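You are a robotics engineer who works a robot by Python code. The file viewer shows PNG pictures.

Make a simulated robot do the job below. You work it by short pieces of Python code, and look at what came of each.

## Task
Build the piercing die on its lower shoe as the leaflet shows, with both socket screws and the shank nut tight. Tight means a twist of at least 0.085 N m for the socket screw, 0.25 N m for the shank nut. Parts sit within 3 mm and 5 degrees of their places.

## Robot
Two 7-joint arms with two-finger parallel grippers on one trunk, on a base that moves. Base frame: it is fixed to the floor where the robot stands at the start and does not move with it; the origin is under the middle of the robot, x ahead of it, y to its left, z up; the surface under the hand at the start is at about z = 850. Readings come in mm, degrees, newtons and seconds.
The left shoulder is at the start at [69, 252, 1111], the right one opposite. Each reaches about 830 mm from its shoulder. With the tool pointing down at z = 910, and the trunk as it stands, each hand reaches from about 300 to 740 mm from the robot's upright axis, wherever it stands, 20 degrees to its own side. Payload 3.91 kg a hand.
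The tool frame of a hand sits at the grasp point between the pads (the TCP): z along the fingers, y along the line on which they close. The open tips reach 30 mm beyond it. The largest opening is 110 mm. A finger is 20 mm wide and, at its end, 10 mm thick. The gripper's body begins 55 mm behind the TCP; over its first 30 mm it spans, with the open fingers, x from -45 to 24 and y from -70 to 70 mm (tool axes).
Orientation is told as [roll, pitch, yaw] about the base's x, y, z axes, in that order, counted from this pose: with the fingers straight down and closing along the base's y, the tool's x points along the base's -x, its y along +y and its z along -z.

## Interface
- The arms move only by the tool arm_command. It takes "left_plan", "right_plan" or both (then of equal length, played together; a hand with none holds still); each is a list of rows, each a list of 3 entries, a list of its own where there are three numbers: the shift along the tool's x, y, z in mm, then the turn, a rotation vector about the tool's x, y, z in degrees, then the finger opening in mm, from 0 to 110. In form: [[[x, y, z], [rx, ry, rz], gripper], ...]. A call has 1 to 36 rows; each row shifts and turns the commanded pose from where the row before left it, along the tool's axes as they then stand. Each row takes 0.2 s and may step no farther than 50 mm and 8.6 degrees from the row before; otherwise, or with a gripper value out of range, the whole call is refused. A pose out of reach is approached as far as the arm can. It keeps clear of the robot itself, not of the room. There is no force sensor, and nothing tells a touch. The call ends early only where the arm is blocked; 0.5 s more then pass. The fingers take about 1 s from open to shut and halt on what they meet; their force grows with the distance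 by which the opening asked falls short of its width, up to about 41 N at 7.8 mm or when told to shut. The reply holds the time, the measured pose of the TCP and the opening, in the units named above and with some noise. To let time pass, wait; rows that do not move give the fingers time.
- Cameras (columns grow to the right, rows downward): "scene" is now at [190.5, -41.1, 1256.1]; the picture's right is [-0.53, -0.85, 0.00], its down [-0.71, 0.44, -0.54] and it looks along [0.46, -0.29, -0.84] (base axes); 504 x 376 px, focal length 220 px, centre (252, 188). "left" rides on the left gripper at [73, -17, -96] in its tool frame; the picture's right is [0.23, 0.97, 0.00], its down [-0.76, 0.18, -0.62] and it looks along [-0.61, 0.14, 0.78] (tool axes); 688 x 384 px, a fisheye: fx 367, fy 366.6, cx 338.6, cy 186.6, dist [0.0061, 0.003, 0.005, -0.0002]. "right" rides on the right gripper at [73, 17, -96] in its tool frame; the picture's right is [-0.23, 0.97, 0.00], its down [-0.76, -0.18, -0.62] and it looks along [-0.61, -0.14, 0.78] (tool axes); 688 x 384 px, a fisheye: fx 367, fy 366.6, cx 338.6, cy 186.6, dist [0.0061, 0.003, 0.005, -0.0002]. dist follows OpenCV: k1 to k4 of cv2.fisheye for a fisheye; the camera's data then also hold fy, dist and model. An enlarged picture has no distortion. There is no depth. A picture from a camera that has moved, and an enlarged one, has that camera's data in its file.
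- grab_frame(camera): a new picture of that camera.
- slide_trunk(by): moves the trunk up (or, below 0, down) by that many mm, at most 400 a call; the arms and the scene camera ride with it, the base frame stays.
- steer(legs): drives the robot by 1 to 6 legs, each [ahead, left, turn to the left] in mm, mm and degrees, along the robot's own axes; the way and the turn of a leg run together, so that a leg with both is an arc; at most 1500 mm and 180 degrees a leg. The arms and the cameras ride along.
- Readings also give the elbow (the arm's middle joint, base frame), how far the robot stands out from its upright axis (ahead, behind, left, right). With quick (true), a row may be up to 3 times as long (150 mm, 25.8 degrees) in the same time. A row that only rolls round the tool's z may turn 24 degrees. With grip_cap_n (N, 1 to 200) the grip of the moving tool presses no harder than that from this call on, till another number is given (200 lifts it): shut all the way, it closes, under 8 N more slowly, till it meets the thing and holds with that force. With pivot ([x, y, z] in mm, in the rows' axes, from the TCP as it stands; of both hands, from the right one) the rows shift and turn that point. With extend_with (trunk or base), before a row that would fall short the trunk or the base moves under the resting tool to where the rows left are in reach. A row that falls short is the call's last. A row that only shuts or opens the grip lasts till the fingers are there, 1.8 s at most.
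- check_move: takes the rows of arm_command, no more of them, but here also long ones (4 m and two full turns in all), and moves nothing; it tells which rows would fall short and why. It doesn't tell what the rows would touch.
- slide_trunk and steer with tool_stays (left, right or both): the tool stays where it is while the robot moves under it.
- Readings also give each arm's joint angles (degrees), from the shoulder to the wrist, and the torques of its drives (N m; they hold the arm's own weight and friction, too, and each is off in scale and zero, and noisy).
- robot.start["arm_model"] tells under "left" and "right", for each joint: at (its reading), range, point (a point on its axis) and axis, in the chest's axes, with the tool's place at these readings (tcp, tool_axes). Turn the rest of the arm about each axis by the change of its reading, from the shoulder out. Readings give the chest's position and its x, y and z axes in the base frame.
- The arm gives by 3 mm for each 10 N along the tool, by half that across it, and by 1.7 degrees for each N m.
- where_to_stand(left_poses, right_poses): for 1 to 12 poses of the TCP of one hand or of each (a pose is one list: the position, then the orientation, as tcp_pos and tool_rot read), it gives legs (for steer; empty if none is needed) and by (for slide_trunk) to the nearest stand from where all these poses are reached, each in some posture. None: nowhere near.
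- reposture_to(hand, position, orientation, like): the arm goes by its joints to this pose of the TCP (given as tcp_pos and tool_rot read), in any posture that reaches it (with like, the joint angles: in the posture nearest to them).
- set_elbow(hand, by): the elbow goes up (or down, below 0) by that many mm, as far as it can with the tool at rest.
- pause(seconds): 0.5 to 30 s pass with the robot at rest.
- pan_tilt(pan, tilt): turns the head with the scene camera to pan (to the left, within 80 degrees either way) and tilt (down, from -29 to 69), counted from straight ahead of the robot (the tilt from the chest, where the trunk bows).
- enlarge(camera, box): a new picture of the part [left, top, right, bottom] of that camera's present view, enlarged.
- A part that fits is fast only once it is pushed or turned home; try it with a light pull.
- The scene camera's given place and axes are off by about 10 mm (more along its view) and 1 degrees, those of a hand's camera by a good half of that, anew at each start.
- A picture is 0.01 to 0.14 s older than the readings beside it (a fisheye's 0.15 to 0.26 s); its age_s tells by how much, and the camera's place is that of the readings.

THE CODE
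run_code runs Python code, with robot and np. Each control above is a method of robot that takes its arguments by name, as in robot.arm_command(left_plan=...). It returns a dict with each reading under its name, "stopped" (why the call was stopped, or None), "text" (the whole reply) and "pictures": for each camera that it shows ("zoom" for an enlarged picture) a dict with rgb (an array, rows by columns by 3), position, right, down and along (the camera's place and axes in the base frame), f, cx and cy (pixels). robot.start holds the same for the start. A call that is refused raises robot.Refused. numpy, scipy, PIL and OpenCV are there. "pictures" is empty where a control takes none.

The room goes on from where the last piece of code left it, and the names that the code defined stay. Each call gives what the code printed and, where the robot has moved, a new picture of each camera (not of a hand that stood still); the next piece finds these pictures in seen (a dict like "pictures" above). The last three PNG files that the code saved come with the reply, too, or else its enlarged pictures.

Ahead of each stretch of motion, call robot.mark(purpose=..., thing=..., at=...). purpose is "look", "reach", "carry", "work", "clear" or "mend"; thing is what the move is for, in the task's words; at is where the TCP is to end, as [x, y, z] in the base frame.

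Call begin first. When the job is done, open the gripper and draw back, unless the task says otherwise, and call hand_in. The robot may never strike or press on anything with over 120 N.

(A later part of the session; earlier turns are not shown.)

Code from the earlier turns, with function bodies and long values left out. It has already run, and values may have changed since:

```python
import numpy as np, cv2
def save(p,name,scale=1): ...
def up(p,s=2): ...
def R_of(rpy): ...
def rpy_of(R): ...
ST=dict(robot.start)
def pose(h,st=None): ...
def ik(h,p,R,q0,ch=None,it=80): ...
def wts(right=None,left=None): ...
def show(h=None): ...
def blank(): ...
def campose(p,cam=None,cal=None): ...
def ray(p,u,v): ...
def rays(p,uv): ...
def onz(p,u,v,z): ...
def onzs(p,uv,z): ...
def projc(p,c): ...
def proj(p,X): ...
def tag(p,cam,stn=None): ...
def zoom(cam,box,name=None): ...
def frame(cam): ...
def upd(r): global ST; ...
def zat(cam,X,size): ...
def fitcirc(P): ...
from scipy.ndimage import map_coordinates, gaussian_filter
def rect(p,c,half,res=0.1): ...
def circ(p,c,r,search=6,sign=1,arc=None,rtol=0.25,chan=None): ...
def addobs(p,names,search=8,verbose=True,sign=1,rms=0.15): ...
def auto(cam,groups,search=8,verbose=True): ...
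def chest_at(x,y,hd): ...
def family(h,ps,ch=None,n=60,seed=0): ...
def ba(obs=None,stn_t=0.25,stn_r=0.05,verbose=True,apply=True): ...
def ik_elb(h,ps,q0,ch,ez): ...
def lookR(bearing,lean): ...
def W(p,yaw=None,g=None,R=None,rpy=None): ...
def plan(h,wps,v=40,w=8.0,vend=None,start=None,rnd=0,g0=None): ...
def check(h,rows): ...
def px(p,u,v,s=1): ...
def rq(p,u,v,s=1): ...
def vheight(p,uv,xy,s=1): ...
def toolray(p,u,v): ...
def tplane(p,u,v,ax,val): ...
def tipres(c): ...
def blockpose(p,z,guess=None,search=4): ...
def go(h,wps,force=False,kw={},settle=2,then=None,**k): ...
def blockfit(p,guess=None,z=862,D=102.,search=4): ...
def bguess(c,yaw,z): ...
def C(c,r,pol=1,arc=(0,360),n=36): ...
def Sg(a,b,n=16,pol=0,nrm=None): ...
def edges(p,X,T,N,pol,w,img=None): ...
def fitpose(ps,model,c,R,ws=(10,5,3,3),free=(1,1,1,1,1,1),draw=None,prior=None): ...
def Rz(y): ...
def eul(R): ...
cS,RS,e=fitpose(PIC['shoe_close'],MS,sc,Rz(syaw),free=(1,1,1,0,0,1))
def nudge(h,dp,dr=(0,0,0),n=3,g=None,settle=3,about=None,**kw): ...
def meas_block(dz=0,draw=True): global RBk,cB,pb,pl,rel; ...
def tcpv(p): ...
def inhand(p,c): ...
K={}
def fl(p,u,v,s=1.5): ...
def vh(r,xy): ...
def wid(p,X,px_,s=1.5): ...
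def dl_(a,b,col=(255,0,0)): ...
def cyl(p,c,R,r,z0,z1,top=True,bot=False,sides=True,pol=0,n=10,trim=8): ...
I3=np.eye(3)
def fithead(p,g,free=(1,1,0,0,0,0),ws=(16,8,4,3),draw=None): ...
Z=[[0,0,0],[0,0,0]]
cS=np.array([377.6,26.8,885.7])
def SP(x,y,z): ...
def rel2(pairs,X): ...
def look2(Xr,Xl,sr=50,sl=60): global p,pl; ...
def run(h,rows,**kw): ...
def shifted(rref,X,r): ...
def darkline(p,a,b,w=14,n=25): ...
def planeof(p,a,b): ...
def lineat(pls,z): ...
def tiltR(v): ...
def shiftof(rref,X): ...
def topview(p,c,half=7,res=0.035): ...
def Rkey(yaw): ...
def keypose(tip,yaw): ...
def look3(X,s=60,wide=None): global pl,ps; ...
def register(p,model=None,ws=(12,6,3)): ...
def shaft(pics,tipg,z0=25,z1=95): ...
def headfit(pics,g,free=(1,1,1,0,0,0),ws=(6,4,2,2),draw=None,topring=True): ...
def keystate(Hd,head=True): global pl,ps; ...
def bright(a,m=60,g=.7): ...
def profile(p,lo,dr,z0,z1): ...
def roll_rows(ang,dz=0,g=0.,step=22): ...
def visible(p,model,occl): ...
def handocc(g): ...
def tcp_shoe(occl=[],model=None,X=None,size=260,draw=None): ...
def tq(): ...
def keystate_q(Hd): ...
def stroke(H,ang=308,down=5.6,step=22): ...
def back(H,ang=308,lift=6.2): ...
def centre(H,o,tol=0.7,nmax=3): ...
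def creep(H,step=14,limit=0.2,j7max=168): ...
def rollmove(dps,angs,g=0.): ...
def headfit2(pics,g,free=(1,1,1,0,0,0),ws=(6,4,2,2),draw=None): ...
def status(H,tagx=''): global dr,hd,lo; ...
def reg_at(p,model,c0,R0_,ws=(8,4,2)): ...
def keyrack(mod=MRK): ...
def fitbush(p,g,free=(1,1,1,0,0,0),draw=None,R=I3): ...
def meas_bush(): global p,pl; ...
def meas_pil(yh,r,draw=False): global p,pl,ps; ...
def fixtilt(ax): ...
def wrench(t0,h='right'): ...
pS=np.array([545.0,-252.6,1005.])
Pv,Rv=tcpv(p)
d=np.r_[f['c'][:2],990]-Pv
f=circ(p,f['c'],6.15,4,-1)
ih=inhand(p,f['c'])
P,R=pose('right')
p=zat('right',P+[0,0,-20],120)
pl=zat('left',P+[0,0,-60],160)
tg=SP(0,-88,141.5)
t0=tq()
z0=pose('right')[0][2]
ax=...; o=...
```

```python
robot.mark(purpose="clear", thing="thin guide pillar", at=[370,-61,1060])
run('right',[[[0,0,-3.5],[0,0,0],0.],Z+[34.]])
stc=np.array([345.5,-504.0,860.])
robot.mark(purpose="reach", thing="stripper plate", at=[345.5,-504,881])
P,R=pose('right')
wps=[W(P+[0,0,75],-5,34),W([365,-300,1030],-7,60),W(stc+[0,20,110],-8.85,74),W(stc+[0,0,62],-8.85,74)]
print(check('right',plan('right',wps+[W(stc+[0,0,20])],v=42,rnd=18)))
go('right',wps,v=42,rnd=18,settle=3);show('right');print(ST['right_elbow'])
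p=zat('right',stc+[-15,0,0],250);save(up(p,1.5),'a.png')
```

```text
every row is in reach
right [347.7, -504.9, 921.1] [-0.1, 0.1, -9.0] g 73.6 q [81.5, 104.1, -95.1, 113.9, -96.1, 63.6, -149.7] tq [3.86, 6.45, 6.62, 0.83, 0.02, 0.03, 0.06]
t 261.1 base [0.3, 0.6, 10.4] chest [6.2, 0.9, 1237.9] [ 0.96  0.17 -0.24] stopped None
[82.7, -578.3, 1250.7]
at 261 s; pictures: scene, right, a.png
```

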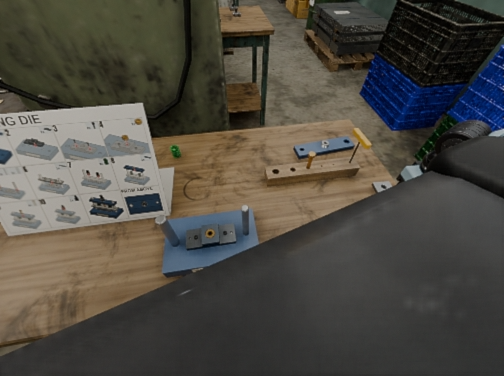

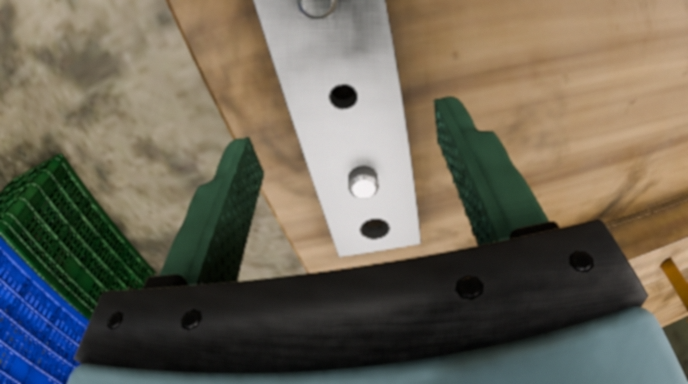

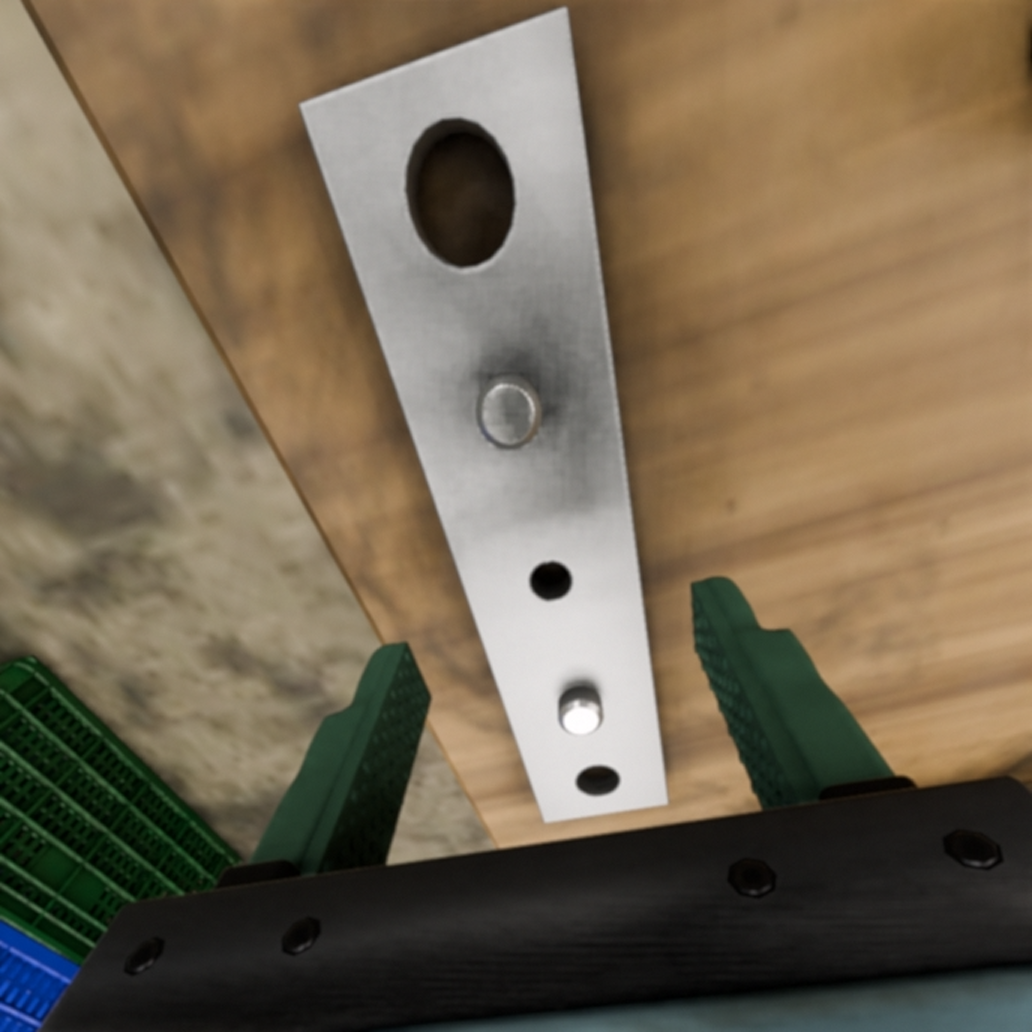

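```python
zt=860.
cs=[circ(p,onz(p,u/1.5,v/1.5,zt),r,2) for (u,v),r in(((461,192),11.2),((551,581),6.3),((598,780),8.7))]
for f in cs: print(f['c'],f['r'])
D=np.linalg.norm(cs[0]['c']-cs[2]['c']);cz=campose(p)[0][2];zt=cz-(cz-zt)*176/D;print(D,zt)
cs=[circ(p,onz(p,u/1.5,v/1.5,zt),r,2) for (u,v),r in(((461,192),11.2),((551,581),6.3),((598,780),8.7))]
v=cs[0]['c']-cs[2]['c'];Rst=Rz(np.degrees(np.arctan2(-v[0],v[1])));stc=(cs[0]['c']+cs[2]['c'])/2;print(stc,eul(Rst),[f['r'] for f in cs])
print([Rst.T@(onz(p,u/1.5,v/1.5,zt)-stc) for u,v in((299,104),(568,7),(667,804),(543,822))])
print('pegs',[Rst.T@(onz(p,u/1.5,v/1.5,zt+8)-stc) for u,v in((509,413),(581,718))])
pn=K['nutl'];c=onz(pn,688-493,688-331,860);print('thickness',c,vh(fl(pn,490,358,1),c))
print(tcpv(p)[0],rpy_of(tcpv(p)[1]));blank()
```

```text
[ 257.64 -488.84  860.  ] 11.49524142352009
[ 345.45 -502.6   860.  ] 6.365834471142435
[ 433.17 -516.33  860.  ] 8.626693736321034
177.66673355005614 861.4890611403127
[ 344.78 -502.36  861.49] [ 0.   0.  81.1] [np.float64(11.38737375272293), np.float64(6.306154360195809), np.float64(8.545942982194218)]
[array([-26.53, 107.68,   0.  ]), array([ 26.95, 107.54,   0.  ]), array([  26.  , -107.72,    0.  ]), array([ -27.17, -107.14,    0.  ])]
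pegs [array([ 0.16, 48.13,  8.  ]), array([ -0.01, -48.28,   8.  ])]
thickness [ 242.21 -468.7   860.  ] [ 240.68 -468.66  849.7 ]
[ 349.09 -504.27  921.36] [ 0.16  0.01 -8.86]
at 261 s; pictures: z.png
```

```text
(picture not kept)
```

```python
MST=[C([0,88,0],11.35,n=48),C([0,0,0],6.3),C([0,-88,0],8.7),Sg([-26.65,107.5,0],[-26.65,20,0],20),Sg([26.65,107.5,0],[26.65,20,0],20),Sg([-26.65,107.5,0],[26.65,107.5,0]),Sg([-26.65,-30,0],[-26.65,-70,0],8),Sg([26.65,-30,0],[26.65,-70,0],8)]
def vis_obj(p,model,c,R,occl):
    global cS,RS
    a,b=cS,RS;cS,RS=c,R
    try: return visible(p,model,occl)
    finally: cS,RS=a,b
def meas_plate(model,c,R,size=250,draw=None,free=(1,1,1,1,1,1),ws=(10,5,3,2)):
    p=zat('right',c+R@[0,15,0],size)
    c,R,e=fitpose(p,vis_obj(p,model,c,R,handocc(ST['right_grip_width'])),c,R,ws=ws,draw=draw,free=free)
    Pv,Rv=tcpv(p);ih=Rv.T@(c-Pv);Rh=Rv.T@R
    print('plate',c,eul(R),'e %.2f'%e,'inhand',ih,'axis',np.degrees(Rh[:,1]),'g',ST['right_grip_width']);return c,R,ih,Rh,p
Pv,Rv=tcpv(p);d=stc+[0,0,23.5]-Pv;P,R=pose('right');t0=tq()
go('right',[W(P+[d[0]*.9,d[1]*.9,d[2]*.5],g=68),W(P+[d[0]*.9,d[1]*.9,d[2]])],v=12,rnd=3,settle=3);show('right');print(wrench(t0))
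stc,Rst,ih,Rh,p=meas_plate(MST,stc,Rst,draw='a.png',free=(1,1,1,0,0,1))
```

```text
right [341.4, -502.0, 884.9] [-0.1, 0.1, -8.9] g 68.4 q [78.5, 101.5, -98.6, 112.3, -98.7, 57.4, -147.7] tq [4.4, 7.11, 6.17, 0.86, 0.11, 0.03, 0.01]
t 262.8 base [0.3, 0.6, 10.4] chest [6.2, 0.8, 1237.9] [ 0.96  0.17 -0.24] stopped None
[ 1.65  0.68  0.14 -0.25  0.26 -0.05]
plate [ 344.83 -503.22  863.03] [ 0.    0.   81.04] e 0.39 inhand [-0.75 -1.1  24.27] axis [57.3   0.06 -0.09] g 68.4
at 263 s; pictures: scene, right, a.png
```

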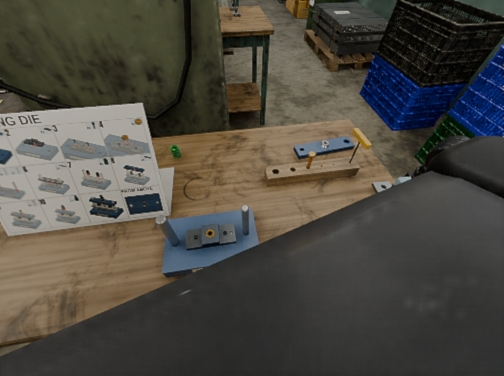

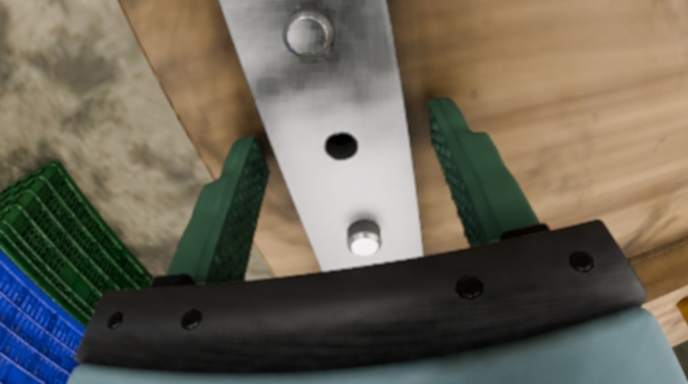

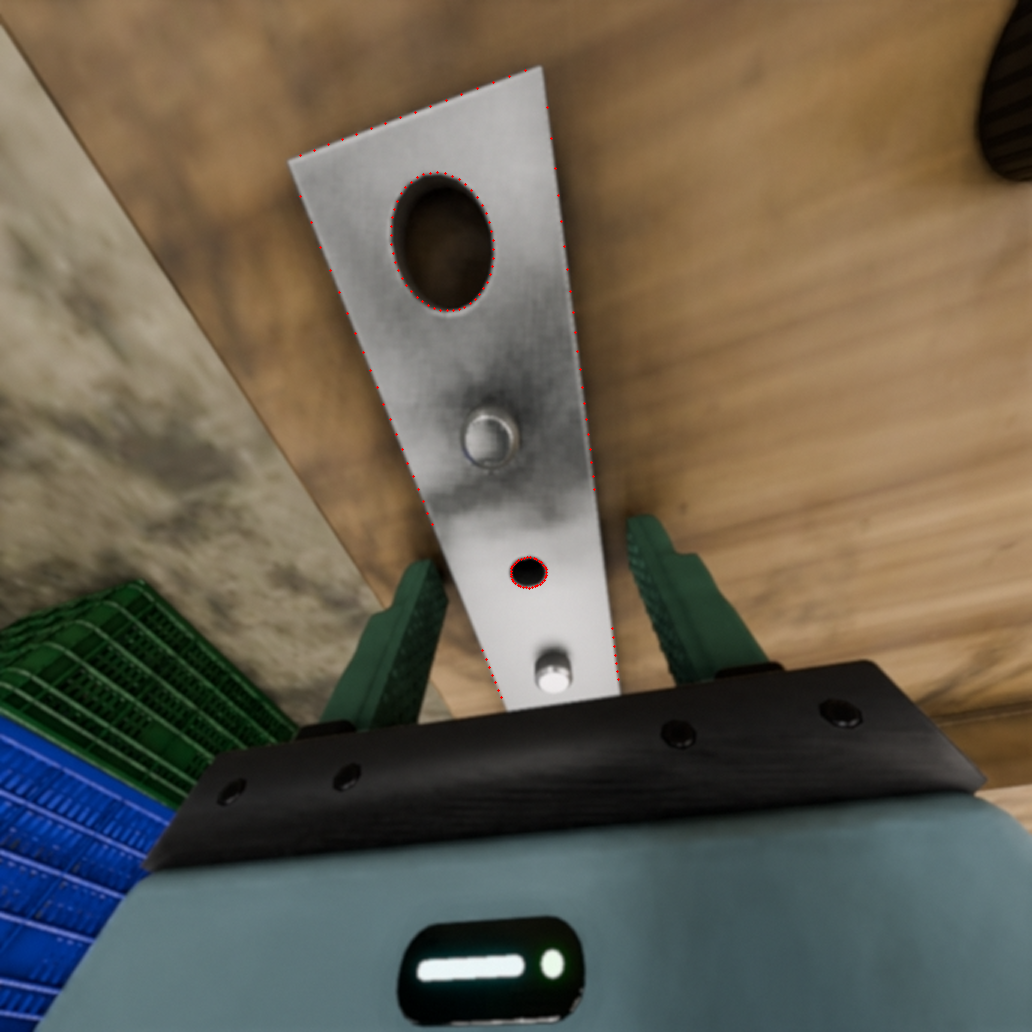

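```python
P,R=pose('right');t0=tq()
nudge('right',R@[-1.7,-0.8,4.0],n=2);show('right');print(wrench(t0))
stc,Rst,ih,Rh,p=meas_plate(MST,stc,Rst,free=(1,1,1,0,0,1))
pl=zat('left',stc,120);save(np.ascontiguousarray(up(pl,1.5)[::-1,::-1]),'a.png')
```

```text
right [344.1, -501.4, 881.7] [-0.1, 0.2, -8.9] g 68.4 q [78.2, 100.8, -98.8, 111.5, -98.7, 56.9, -147.8] tq [4.66, 7.03, 6.23, 0.61, 0.13, 0.03, -0.02]
t 263.9 base [0.3, 0.6, 10.4] chest [6.2, 0.8, 1237.9] [ 0.96  0.17 -0.24] stopped None
[-0.78  0.64  0.18 -0.16 -0.16 -0.03]
plate [ 345.1  -502.83  862.27] [ 0.    0.   81.09] e 0.40 inhand [ 1.44 -0.56 19.88] axis [57.3   0.05 -0.05] g 68.4
at 264 s; pictures: scene, right, a.png
```

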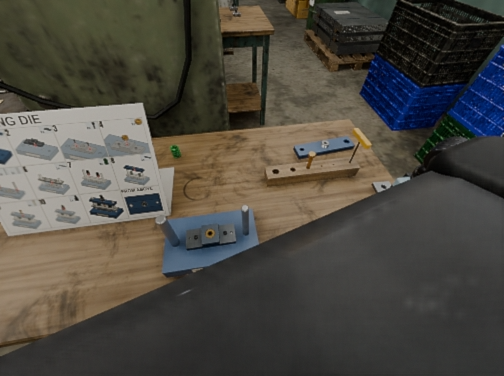

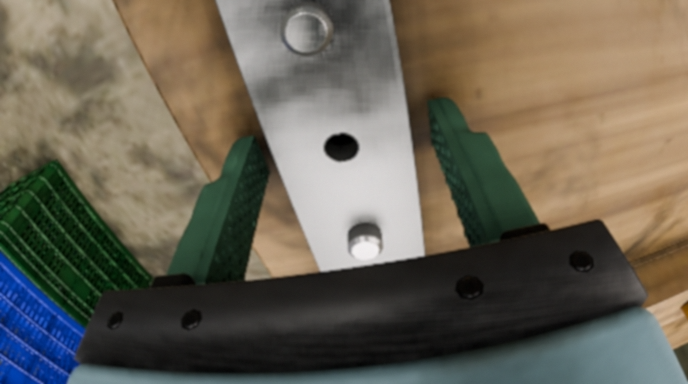

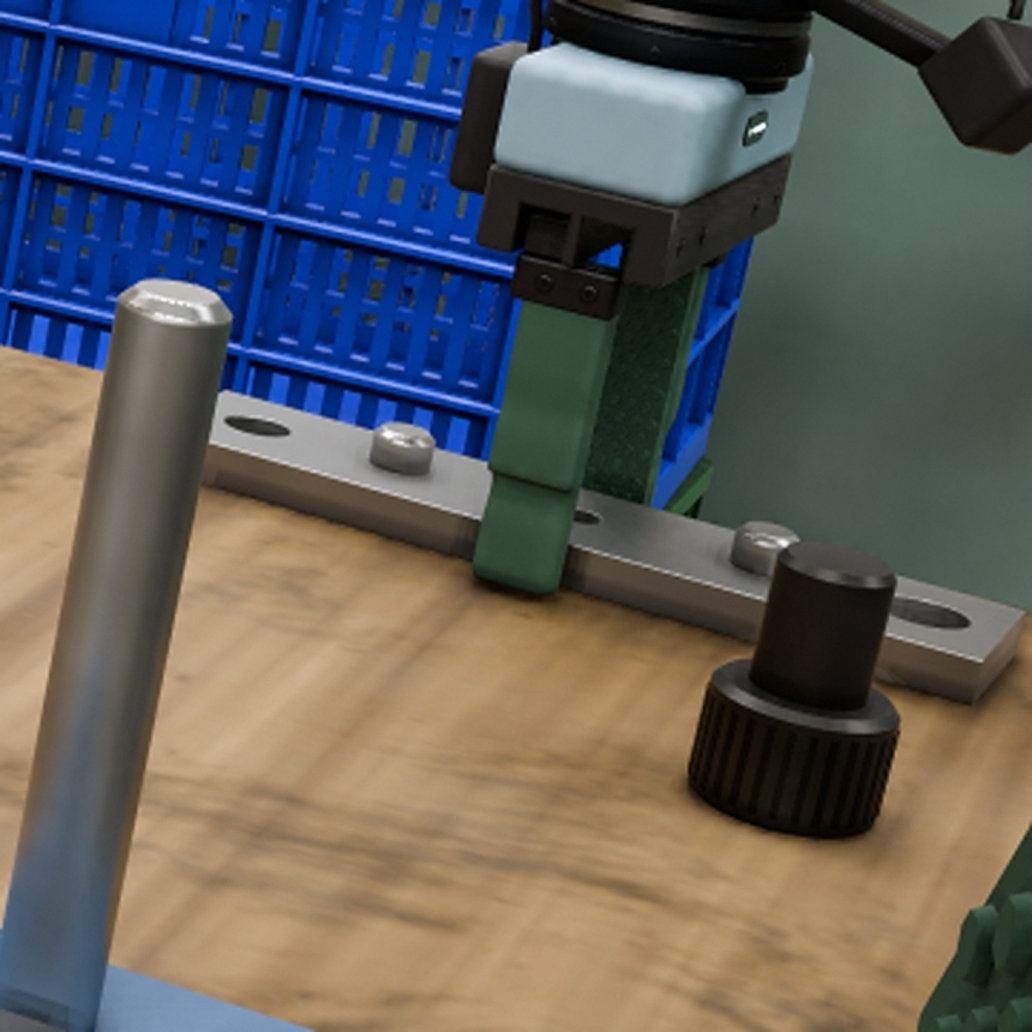

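```python
nudge('right',[0,0,-0.5],n=1,settle=1);t0=tq();print(wrench(t0))
run('right',[Z+[0.]]*4);show('right')
stc,Rst,ih,Rh,p=meas_plate(MST,stc,Rst)
robot.mark(purpose="carry", thing="stripper plate", at=[377.6,26.8,940])
nudge('right',[0,0,7],n=3,settle=2);show('right');print(wrench(t0))
stc,Rst,ih,Rh,p=meas_plate(MST,stc+[0,0,4],Rst)
r=upd(robot.pause(seconds=1.0))
stc,Rst,ih,Rh,p=meas_plate(MST,stc,Rst)
pl=zat('left',stc,120);save(np.ascontiguousarray(pl['rgb'][::-1,::-1]),'a.png')
```

```text
[0. 0. 0. 0. 0. 0.]
right [344.3, -502.4, 880.5] [-0.1, 0.1, -8.9] g 54.0 q [78.1, 100.7, -98.9, 111.4, -98.9, 56.7, -147.7] tq [4.32, 6.54, 6.42, 0.87, 0.03, 0.26, 0.23]
t 265.8 base [0.3, 0.6, 10.4] chest [6.2, 0.8, 1237.9] [ 0.96  0.17 -0.24] stopped None
plate [ 343.75 -502.78  862.58] [-0.09 -0.23 81.2 ] e 0.38 inhand [ 1.73  0.09 18.85] axis [57.3   0.06  0.08] g 54.0
right [344.6, -502.5, 884.8] [-0.1, 0.2, -9.0] g 54.0 q [78.2, 101.2, -98.2, 112.0, -98.6, 57.5, -147.7] tq [6.79, 8.11, 8.72, 0.77, 0.09, -0.06, -0.02]
t 266.9 base [0.3, 0.6, 10.4] chest [5.9, -0.4, 1238.9] [ 0.96  0.18 -0.24] stopped None
[  0.6    0.53 -10.51  -0.2    0.04  -0.07]
plate [ 344.33 -503.03  867.72] [-0.05 -0.18 81.11] e 0.38 inhand [ 1.74  0.12 19.02] axis [57.3   0.04  0.02] g 54.0
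plate [ 344.35 -503.15  867.74] [-0.07 -0.16 81.11] e 0.39 inhand [ 1.74  0.12 19.02] axis [57.3   0.04  0.03] g 54.0
at 268 s; pictures: scene, right, a.png
```

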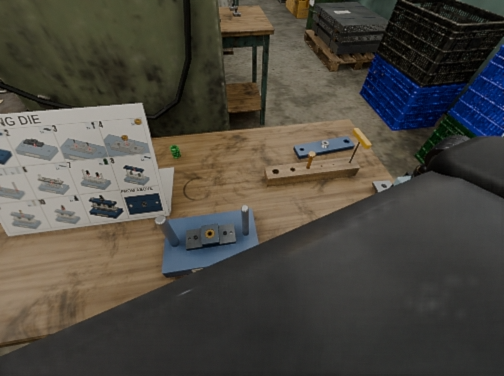

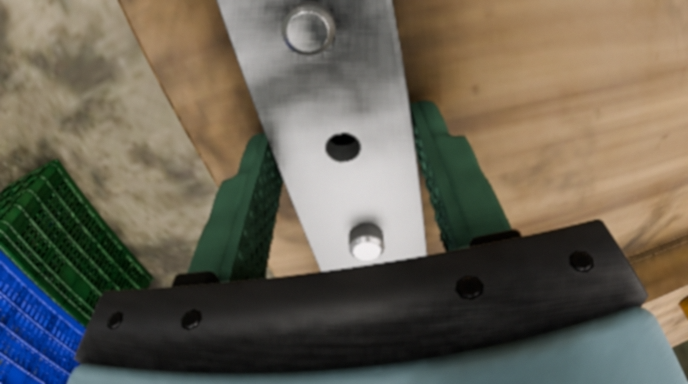

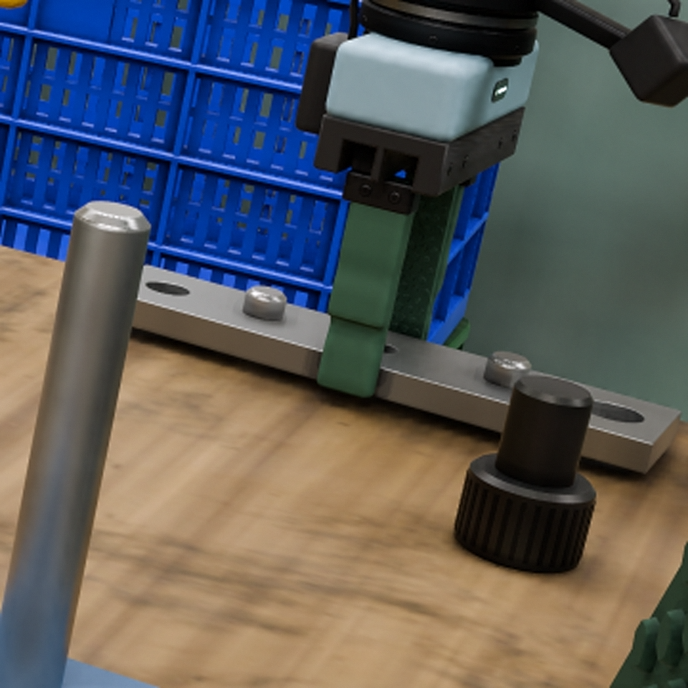

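```python
IH=(ih.copy(),Rh.copy())
def plate_now(model=None,**k):
    P,R=pose('right');return meas_plate(model or MST,P+R@IH[0],R@IH[1],**k)
P,R=pose('right')
go('right',[W(P+[2,2,16]),W([372,-450,915],-52)],v=12,w=5,rnd=6,settle=3);show('right')
stc,Rst,ih,Rh,p=plate_now();blank()
```

```text
right [371.3, -451.6, 919.2] [-0.1, -0.2, -51.9] g 54.0 q [81.8, 97.9, -92.6, 117.8, -99.6, 66.6, -95.9] tq [8.11, 7.09, 9.21, 1.26, 0.09, -0.05, -0.01]
t 271.0 base [0.3, 0.6, 10.4] chest [9.9, 1.1, 1236.1] [ 0.95  0.17 -0.25] stopped None
plate [ 369.94 -450.42  899.14] [ 0.2  -0.26 38.1 ] e 0.27 inhand [ 1.63 -0.11 19.87] axis [57.29  0.11 -0.51] g 54.0
at 271 s; pictures: scene, right, z.png
```

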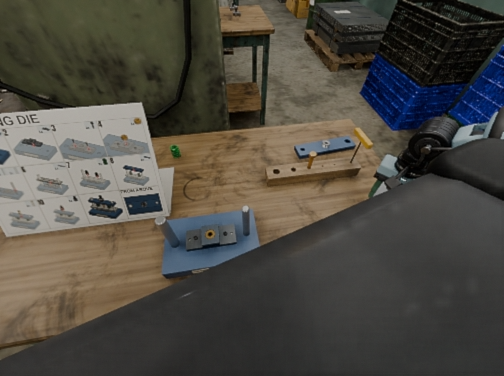

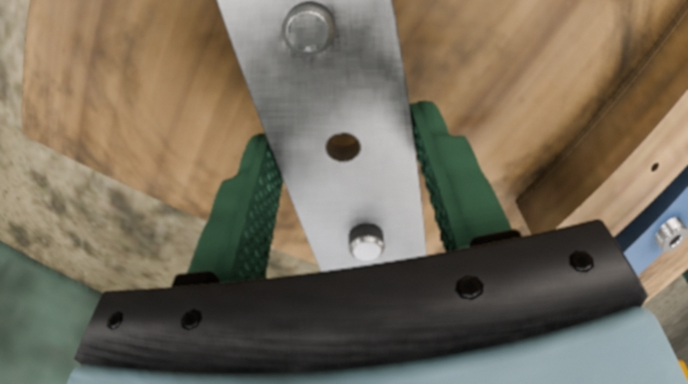

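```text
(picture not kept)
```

```python
def holecheck(ihp=None,pts=(((0,0,0),6.3),((0,88,0),11.35))):
    ihp=ihp or IH;P,R=pose('right');out=[]
    for X,r in pts:
        p=zat('right',P+R@(ihp[0]+ihp[1]@X),60 if X[1]==0 else 130);Pv,Rv=tcpv(p);Xw=Pv+Rv@(ihp[0]+ihp[1]@X);f=circ(p,Xw,r,0,0);out.append(p)
        print(X,'shift in tool axes',Rv.T@(f['c']-Xw),'r %.2f rms %.3f'%(f['r'],f['rms']))
    return out
hc=holecheck();save(np.concatenate([hc[0]['rgb'],hc[1]['rgb']],1),'a.png')
```

```text
(0, 0, 0) shift in tool axes [ 0.49 -0.05 -0.  ] r 6.57 rms 0.100
(0, 88, 0) shift in tool axes [-0.19 -0.08  0.  ] r 11.39 rms 0.056
at 271 s; pictures: a.png
```

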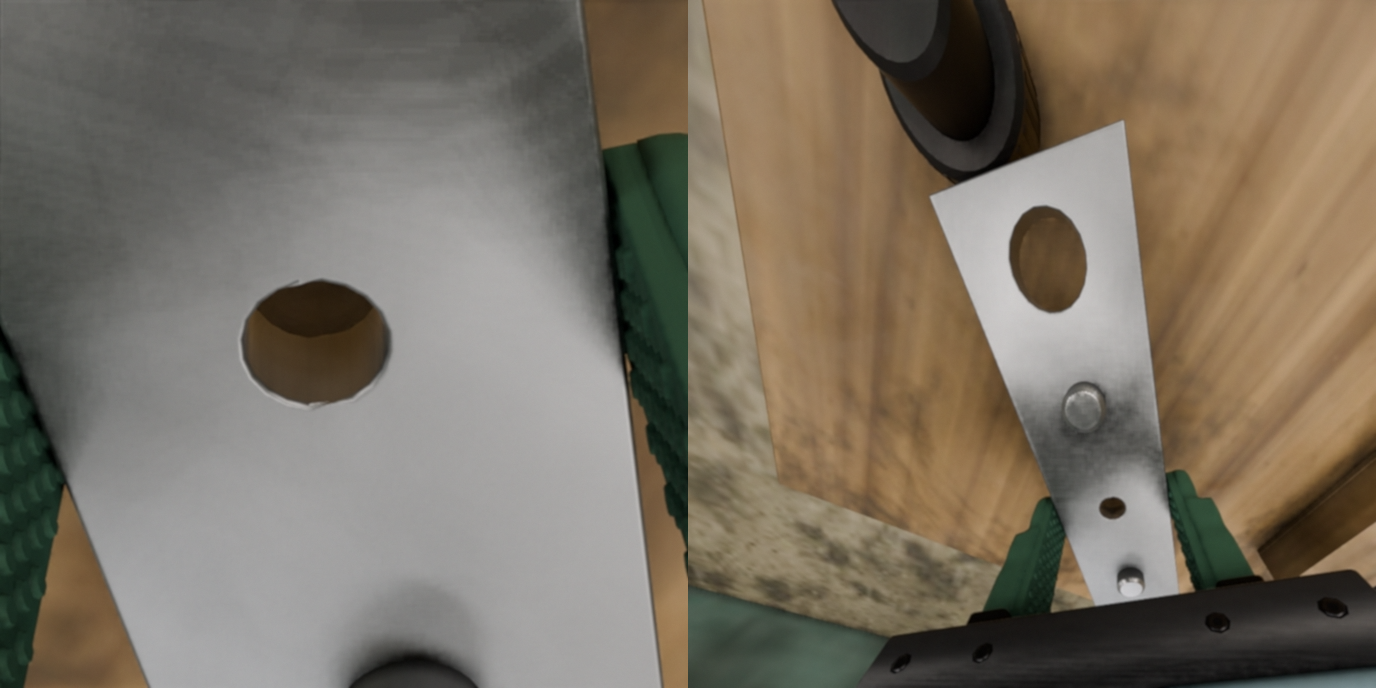

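```python
def gripshot(): return zoom('right',[200,0,480,270]),zoom('right',[150,0,450,2])
def gripdiff(A,B,name='a.png'):
    out=[]
    for a,b in zip(A,B):
        def ed(p):
            g=gaussian_filter(np.sqrt(p['rgb'].astype(float)+4),(.8,.8,0));m=np.sqrt((np.gradient(g,axis=0)**2+np.gradient(g,axis=1)**2).sum(2));return np.clip(m/(0.6*m+0.25),0,1.3)/1.3*255
        ea,eb=ed(a),ed(b);out.append(np.stack([ea,eb,eb],-1).astype(np.uint8))
    save(np.concatenate(out,1),name)
G0=gripshot()
P,R=pose('right')
go('right',[W(P+[10,-2,26],-52),W([392,-340,962],-94.86)],v=12,w=5,rnd=8,settle=3);show('right')
G1=gripshot();gripdiff(G0,G1)
stc,Rst,ih,Rh,p=plate_now();hc=holecheck()
```

```text
right [392.6, -338.8, 961.6] [-0.1, 0.3, -94.7] g 54.0 q [83.7, 85.8, -83.9, 126.3, -99.7, 79.0, -33.6] tq [11.25, 5.36, 9.32, 1.73, 0.11, -0.07, -0.03]
t 274.5 base [0.3, 0.6, 10.4] chest [9.9, 1.2, 1236.1] [ 0.95  0.17 -0.25] stopped None
plate [ 393.95 -337.46  940.93] [ 0.97  0.78 -4.64] e 0.33 inhand [ 1.64 -0.05 20.54] axis [57.29  0.07 -0.83] g 54.0
(0, 0, 0) shift in tool axes [ 0.57 -0.11  0.  ] r 6.57 rms 0.107
(0, 88, 0) shift in tool axes [-0.21 -0.07 -0.  ] r 11.38 rms 0.068
at 275 s; pictures: scene, right, a.png
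```

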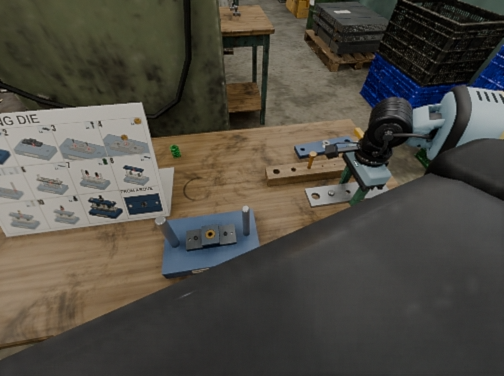

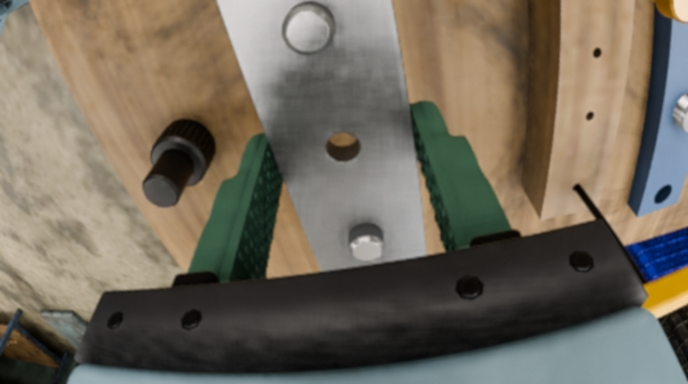

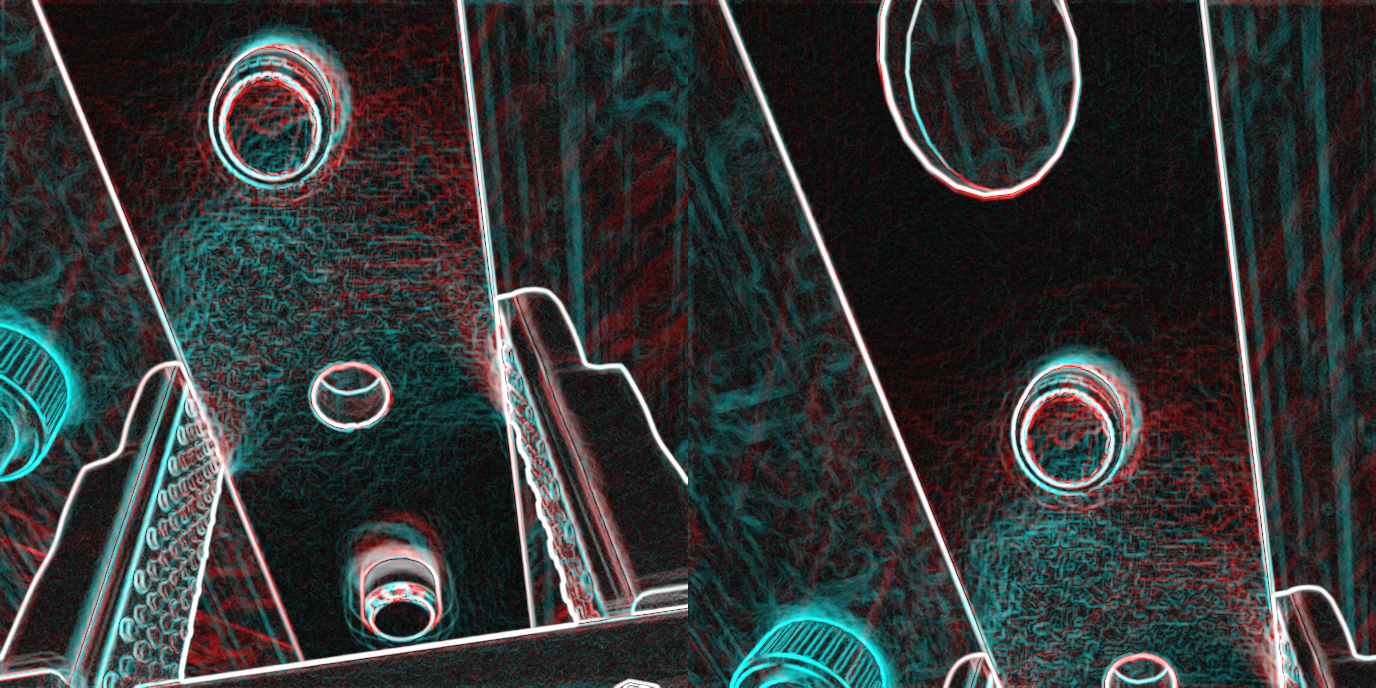

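```python
IH=(np.array([1.7,0.0,19.2]),IH[1])
tg=SP(0,0,118+5+12)-R_of([0,0,-94.86])@IH[0]
go('right',[W([386,-215,1052]),W(tg+[0,-30,12]),W(tg,-94.86)],v=17,rnd=18,settle=3);show('right')
G2=gripshot();gripdiff(G1,G2,'c.png')
p=zat('right',SP(0,60,118),170);pl=zat('left',SP(0,40,118),130);ps=zat('scene',SP(0,0,118),230)
save(np.ascontiguousarray(np.concatenate([p['rgb'],pl['rgb'][::-1,::-1]],1)),'a.png');save(up(ps,2),'b.png')
```

```text
right [378.2, 25.0, 1039.5] [0.1, 0.1, -94.9] g 54.0 q [98.5, 22.1, -84.9, 112.4, -93.6, 94.7, 15.3] tq [20.54, -0.45, 10.31, 0.74, 0.05, -0.11, -0.03]
t 280.5 base [0.3, 0.6, 10.4] chest [6.8, 1.6, 1238.7] [ 0.95  0.17 -0.24] stopped None
at 281 s; pictures: scene, right, c.png, a.png, b.png
```

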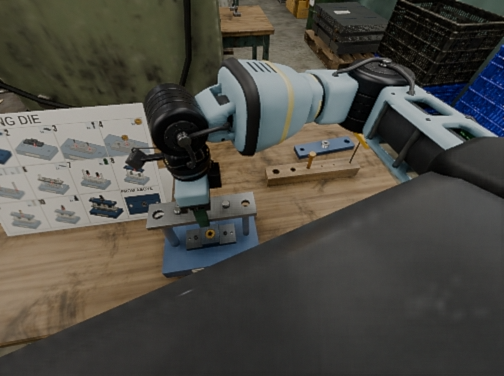

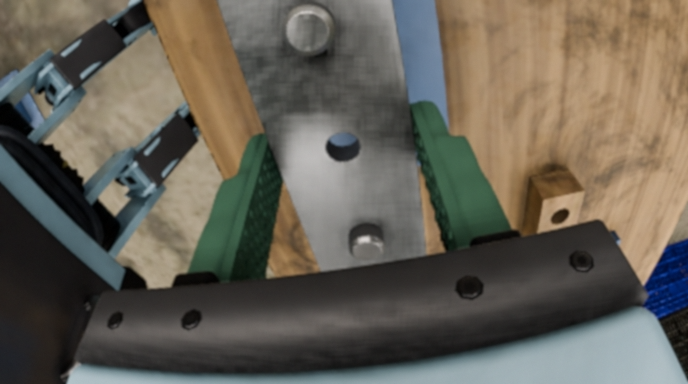

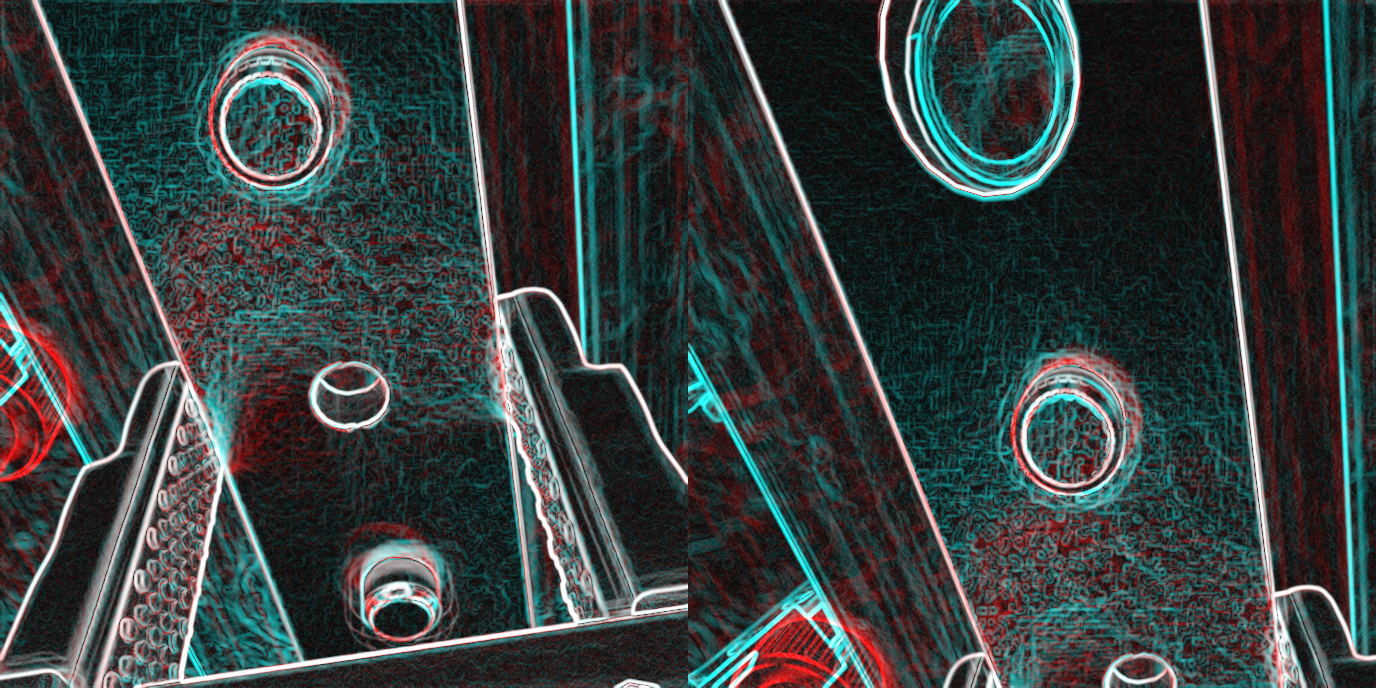

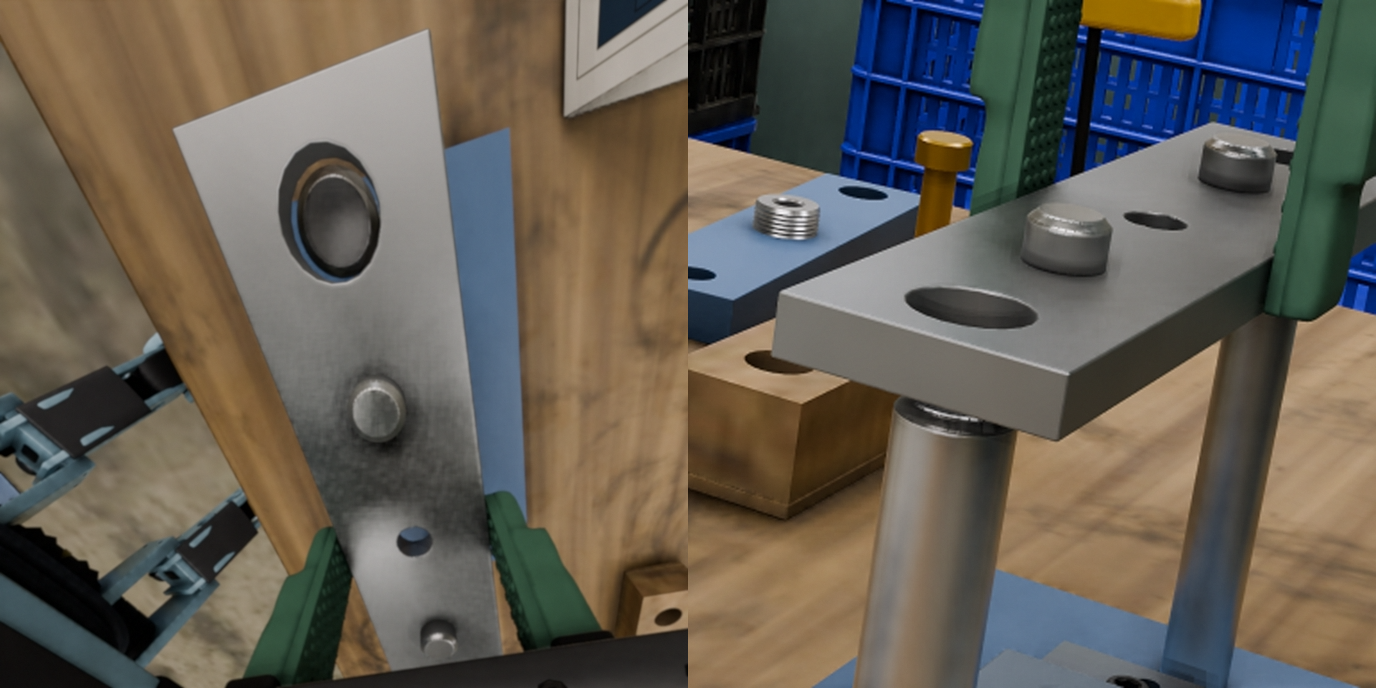

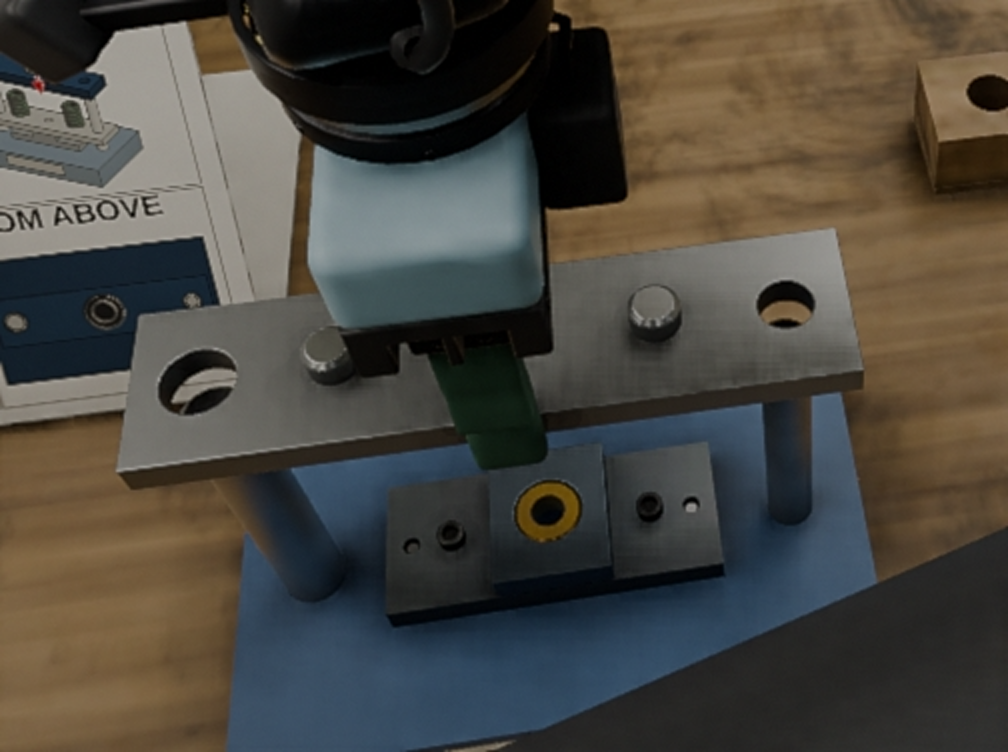

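```python
def plate_model(cam,hw,hl,th,rb,rs,rc=6.4):
    m=[C([0,88,0],rb,0,n=36),Sg([-hw,hl,0],[hw,hl,0]),Sg([-hw,hl,0],[-hw,25,0]),Sg([-hw,hl,-th],[-hw,25,-th]),Sg([hw,hl,0],[hw,55,0])]
    if cam=='left': m+=[Sg([-hw,hl,-th],[hw,hl,-th]),Sg([hw,hl,0],[hw,hl,-th],6),Sg([-hw,hl,0],[-hw,hl,-th],6),Sg([hw,-40,0],[hw,-hl,0],8)]
    else: m+=[C([0,-88,0],rs,0,n=30),Sg([-hw,-hl,0],[hw,-hl,0]),Sg([-hw,-hl,0],[-hw,-20,0]),Sg([-hw,-hl,-th],[-hw,-20,-th]),Sg([hw,-hl,0],[hw,-40,0])]
    return m
MREG2=[C([0,0,24],6.2,1),C([0,51,12],3.13),C([0,-51,12],3.13),Sg([-25,60,12],[25,60,12]),Sg([-25,-60,12],[25,-60,12]),Sg([-25,60,0],[-25,-60,0],24),Sg([-25,60,12],[-25,24,12]),Sg([-25,-60,12],[-25,-24,12]),Sg([25,60,12],[25,24,12]),Sg([25,-60,12],[25,-24,12]),Sg([-25,21,24],[-25,-21,24]),Sg([25,21,24],[25,-21,24])]
MREGL=[C([0,0,24],6.2,1),Sg([-25,60,12],[-8,60,12],6),Sg([-25,60,0],[-25,-60,0],24),Sg([-25,21,24],[-25,-21,24]),Sg([-70,115.3,0],[60,115.3,0],20),Sg([-70,115,0],[-70,-110,0],24),Sg([-70,-115.3,0],[-30,-115.3,0],8),Sg([70,115,0],[70,0,0],12)]
def two_views(X,sl=130,ss=230,ml=None,ms=None):
    """left and head pictures of X, both registered on the shoe"""
    a=zat('left',SP(0,20,10),200);b=zat('scene',SP(0,0,10),200);da,ea=register(a,ml or MREGL);db,eb=register(b,ms or MREG2)
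    pl=zat('left',X,sl);ps=zat('scene',X,ss);pl['position']=pl['position']+da;ps['position']=ps['position']+db
    return pl,ps,a,b,(da,ea,db,eb)
pl,ps,la,sb,info=two_views(SP(0,30,110),150,250);print(info)
PIL={}
for nm,yh,r in(('T',88,10.75),('S',-88,8.25)):
    b=SP(0,yh,0);Rb=I3
    for it in range(2):
        b,Rb,e=fitpose([pl,la,ps],[cyl(pl,b,Rb,r,60,98,top=False,n=16),cyl(la,b,Rb,r,20,60,top=False,n=16),cyl(ps,b,Rb,r,3,70,top=False,n=24)],b,Rb,ws=(8,4,2),free=(1,1,0,1,1,0),prior=[.1,.1,1,.5,.5,1])
    PIL[nm]=b+Rb[:,2]*117.6;print(nm,RS.T@(b-SP(0,yh,0)),'top',RS.T@(PIL[nm]-SP(0,yh,0)),e)
def meas_over(dims,ihp,draw='b.png',show_=True):
    global pl,ps,p
    P,R=pose('right');c=P+R@ihp[0];Rp=R@ihp[1]
    pl,ps,la,sb,info=two_views(c+Rp@[0,30,-15],150,250)
    c,Rp,e=fitpose([ps,pl],[plate_model('scene',*dims),plate_model('left',*dims)],c,Rp,ws=(12,6,3,2),draw=draw)
    hb=c+Rp@[0,88,-dims[2]];hs=c+Rp@[0,-88,-dims[2]]
    print('big',RS.T@(hb-PIL['T']),'small',RS.T@(hs-PIL['S']),'rot',eul(RS.T@Rp),'e %.2f'%e,tq())
    return hb-PIL['T'],hs-PIL['S'],c,Rp
DST=(26.9,107.6,12,11.4,8.9)
ob,os_,c,Rp=meas_over(DST,IH)
p=zat('right',SP(0,60,118),170);Pv,Rv=tcpv(p);f1=circ(p,Pv+Rv@(IH[0]+IH[1]@[0,88,0]),11.35,1.5,0);f2=circ(p,SP(0,88,117.6),8.7,4,0);print('right cam big hole - pillar top',RS.T@(f1['c']-f2['c']),f1['r'],f2['r'],f2['rms'])
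```

```text
(array([ 0.29, -0.24, -0.49]), 0.3103706596128921, array([-0.36,  0.23, -0.62]), 0.30443121759918973)
T [ 0.02 -0.03  0.  ] top [  0.47   0.   117.6 ] 0.2688678740481874
S [-0.06  0.05  0.  ] top [ -0.13   0.5  117.6 ] 0.24499383422391915
big [ 0.6  -0.72  4.96] small [ 0.28 -1.21  5.58] rot [-0.2   0.25 -0.3 ] e 0.43 [20.54 -0.45 10.31  0.74  0.05 -0.11 -0.03]
right cam big hole - pillar top [ 1.49 -0.92 16.22] 11.353845492902266 9.063038496237935 0.4232494500491284
at 281 s; pictures: b.png
```

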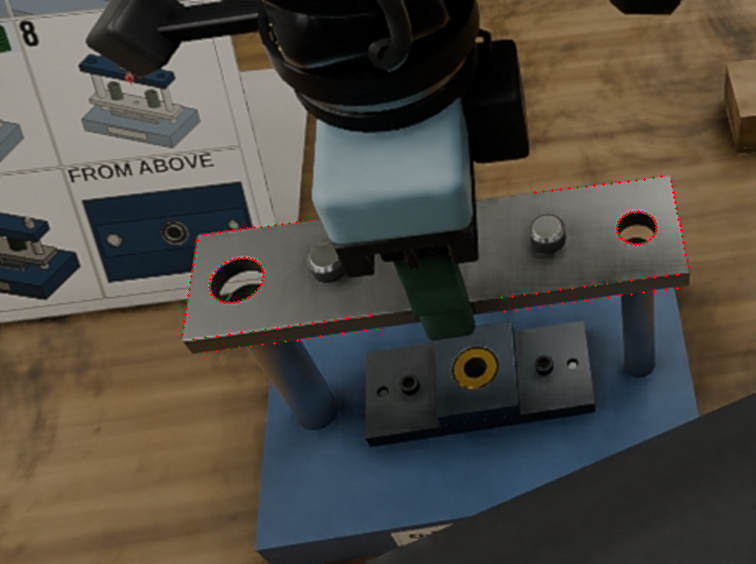

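```python
t0=tq();z0=pose('right')[0][2];o=(ob+os_)/2
nudge('right',[-o[0]*.8,-o[1]*.7,-4.5],(0.15,0,0.15),about=c,n=2,settle=1)
nudge('right',[0,0,-9],n=4);print(pose('right')[0][2]-z0,wrench(t0))
ob,os_,c,Rp=meas_over(DST,IH,draw=None);G3=gripshot()
pl=zat('left',SP(0,40,110),130);p=zat('right',SP(0,60,118),170);save(np.ascontiguousarray(np.concatenate([p['rgb'],pl['rgb'][::-1,::-1]],1)),'a.png')
```

```text
-14.799999999999955 [ 0.7  -0.35 -1.23  0.23  0.3   0.11]
big [ 1.15  0.5  -9.16] small [ 0.5   0.01 -8.08] rot [-0.35  0.41 -0.41] e 0.53 [21.7  -0.73 10.53  0.88 -0.09  0.07  0.08]
at 283 s; pictures: scene, right, a.png
```

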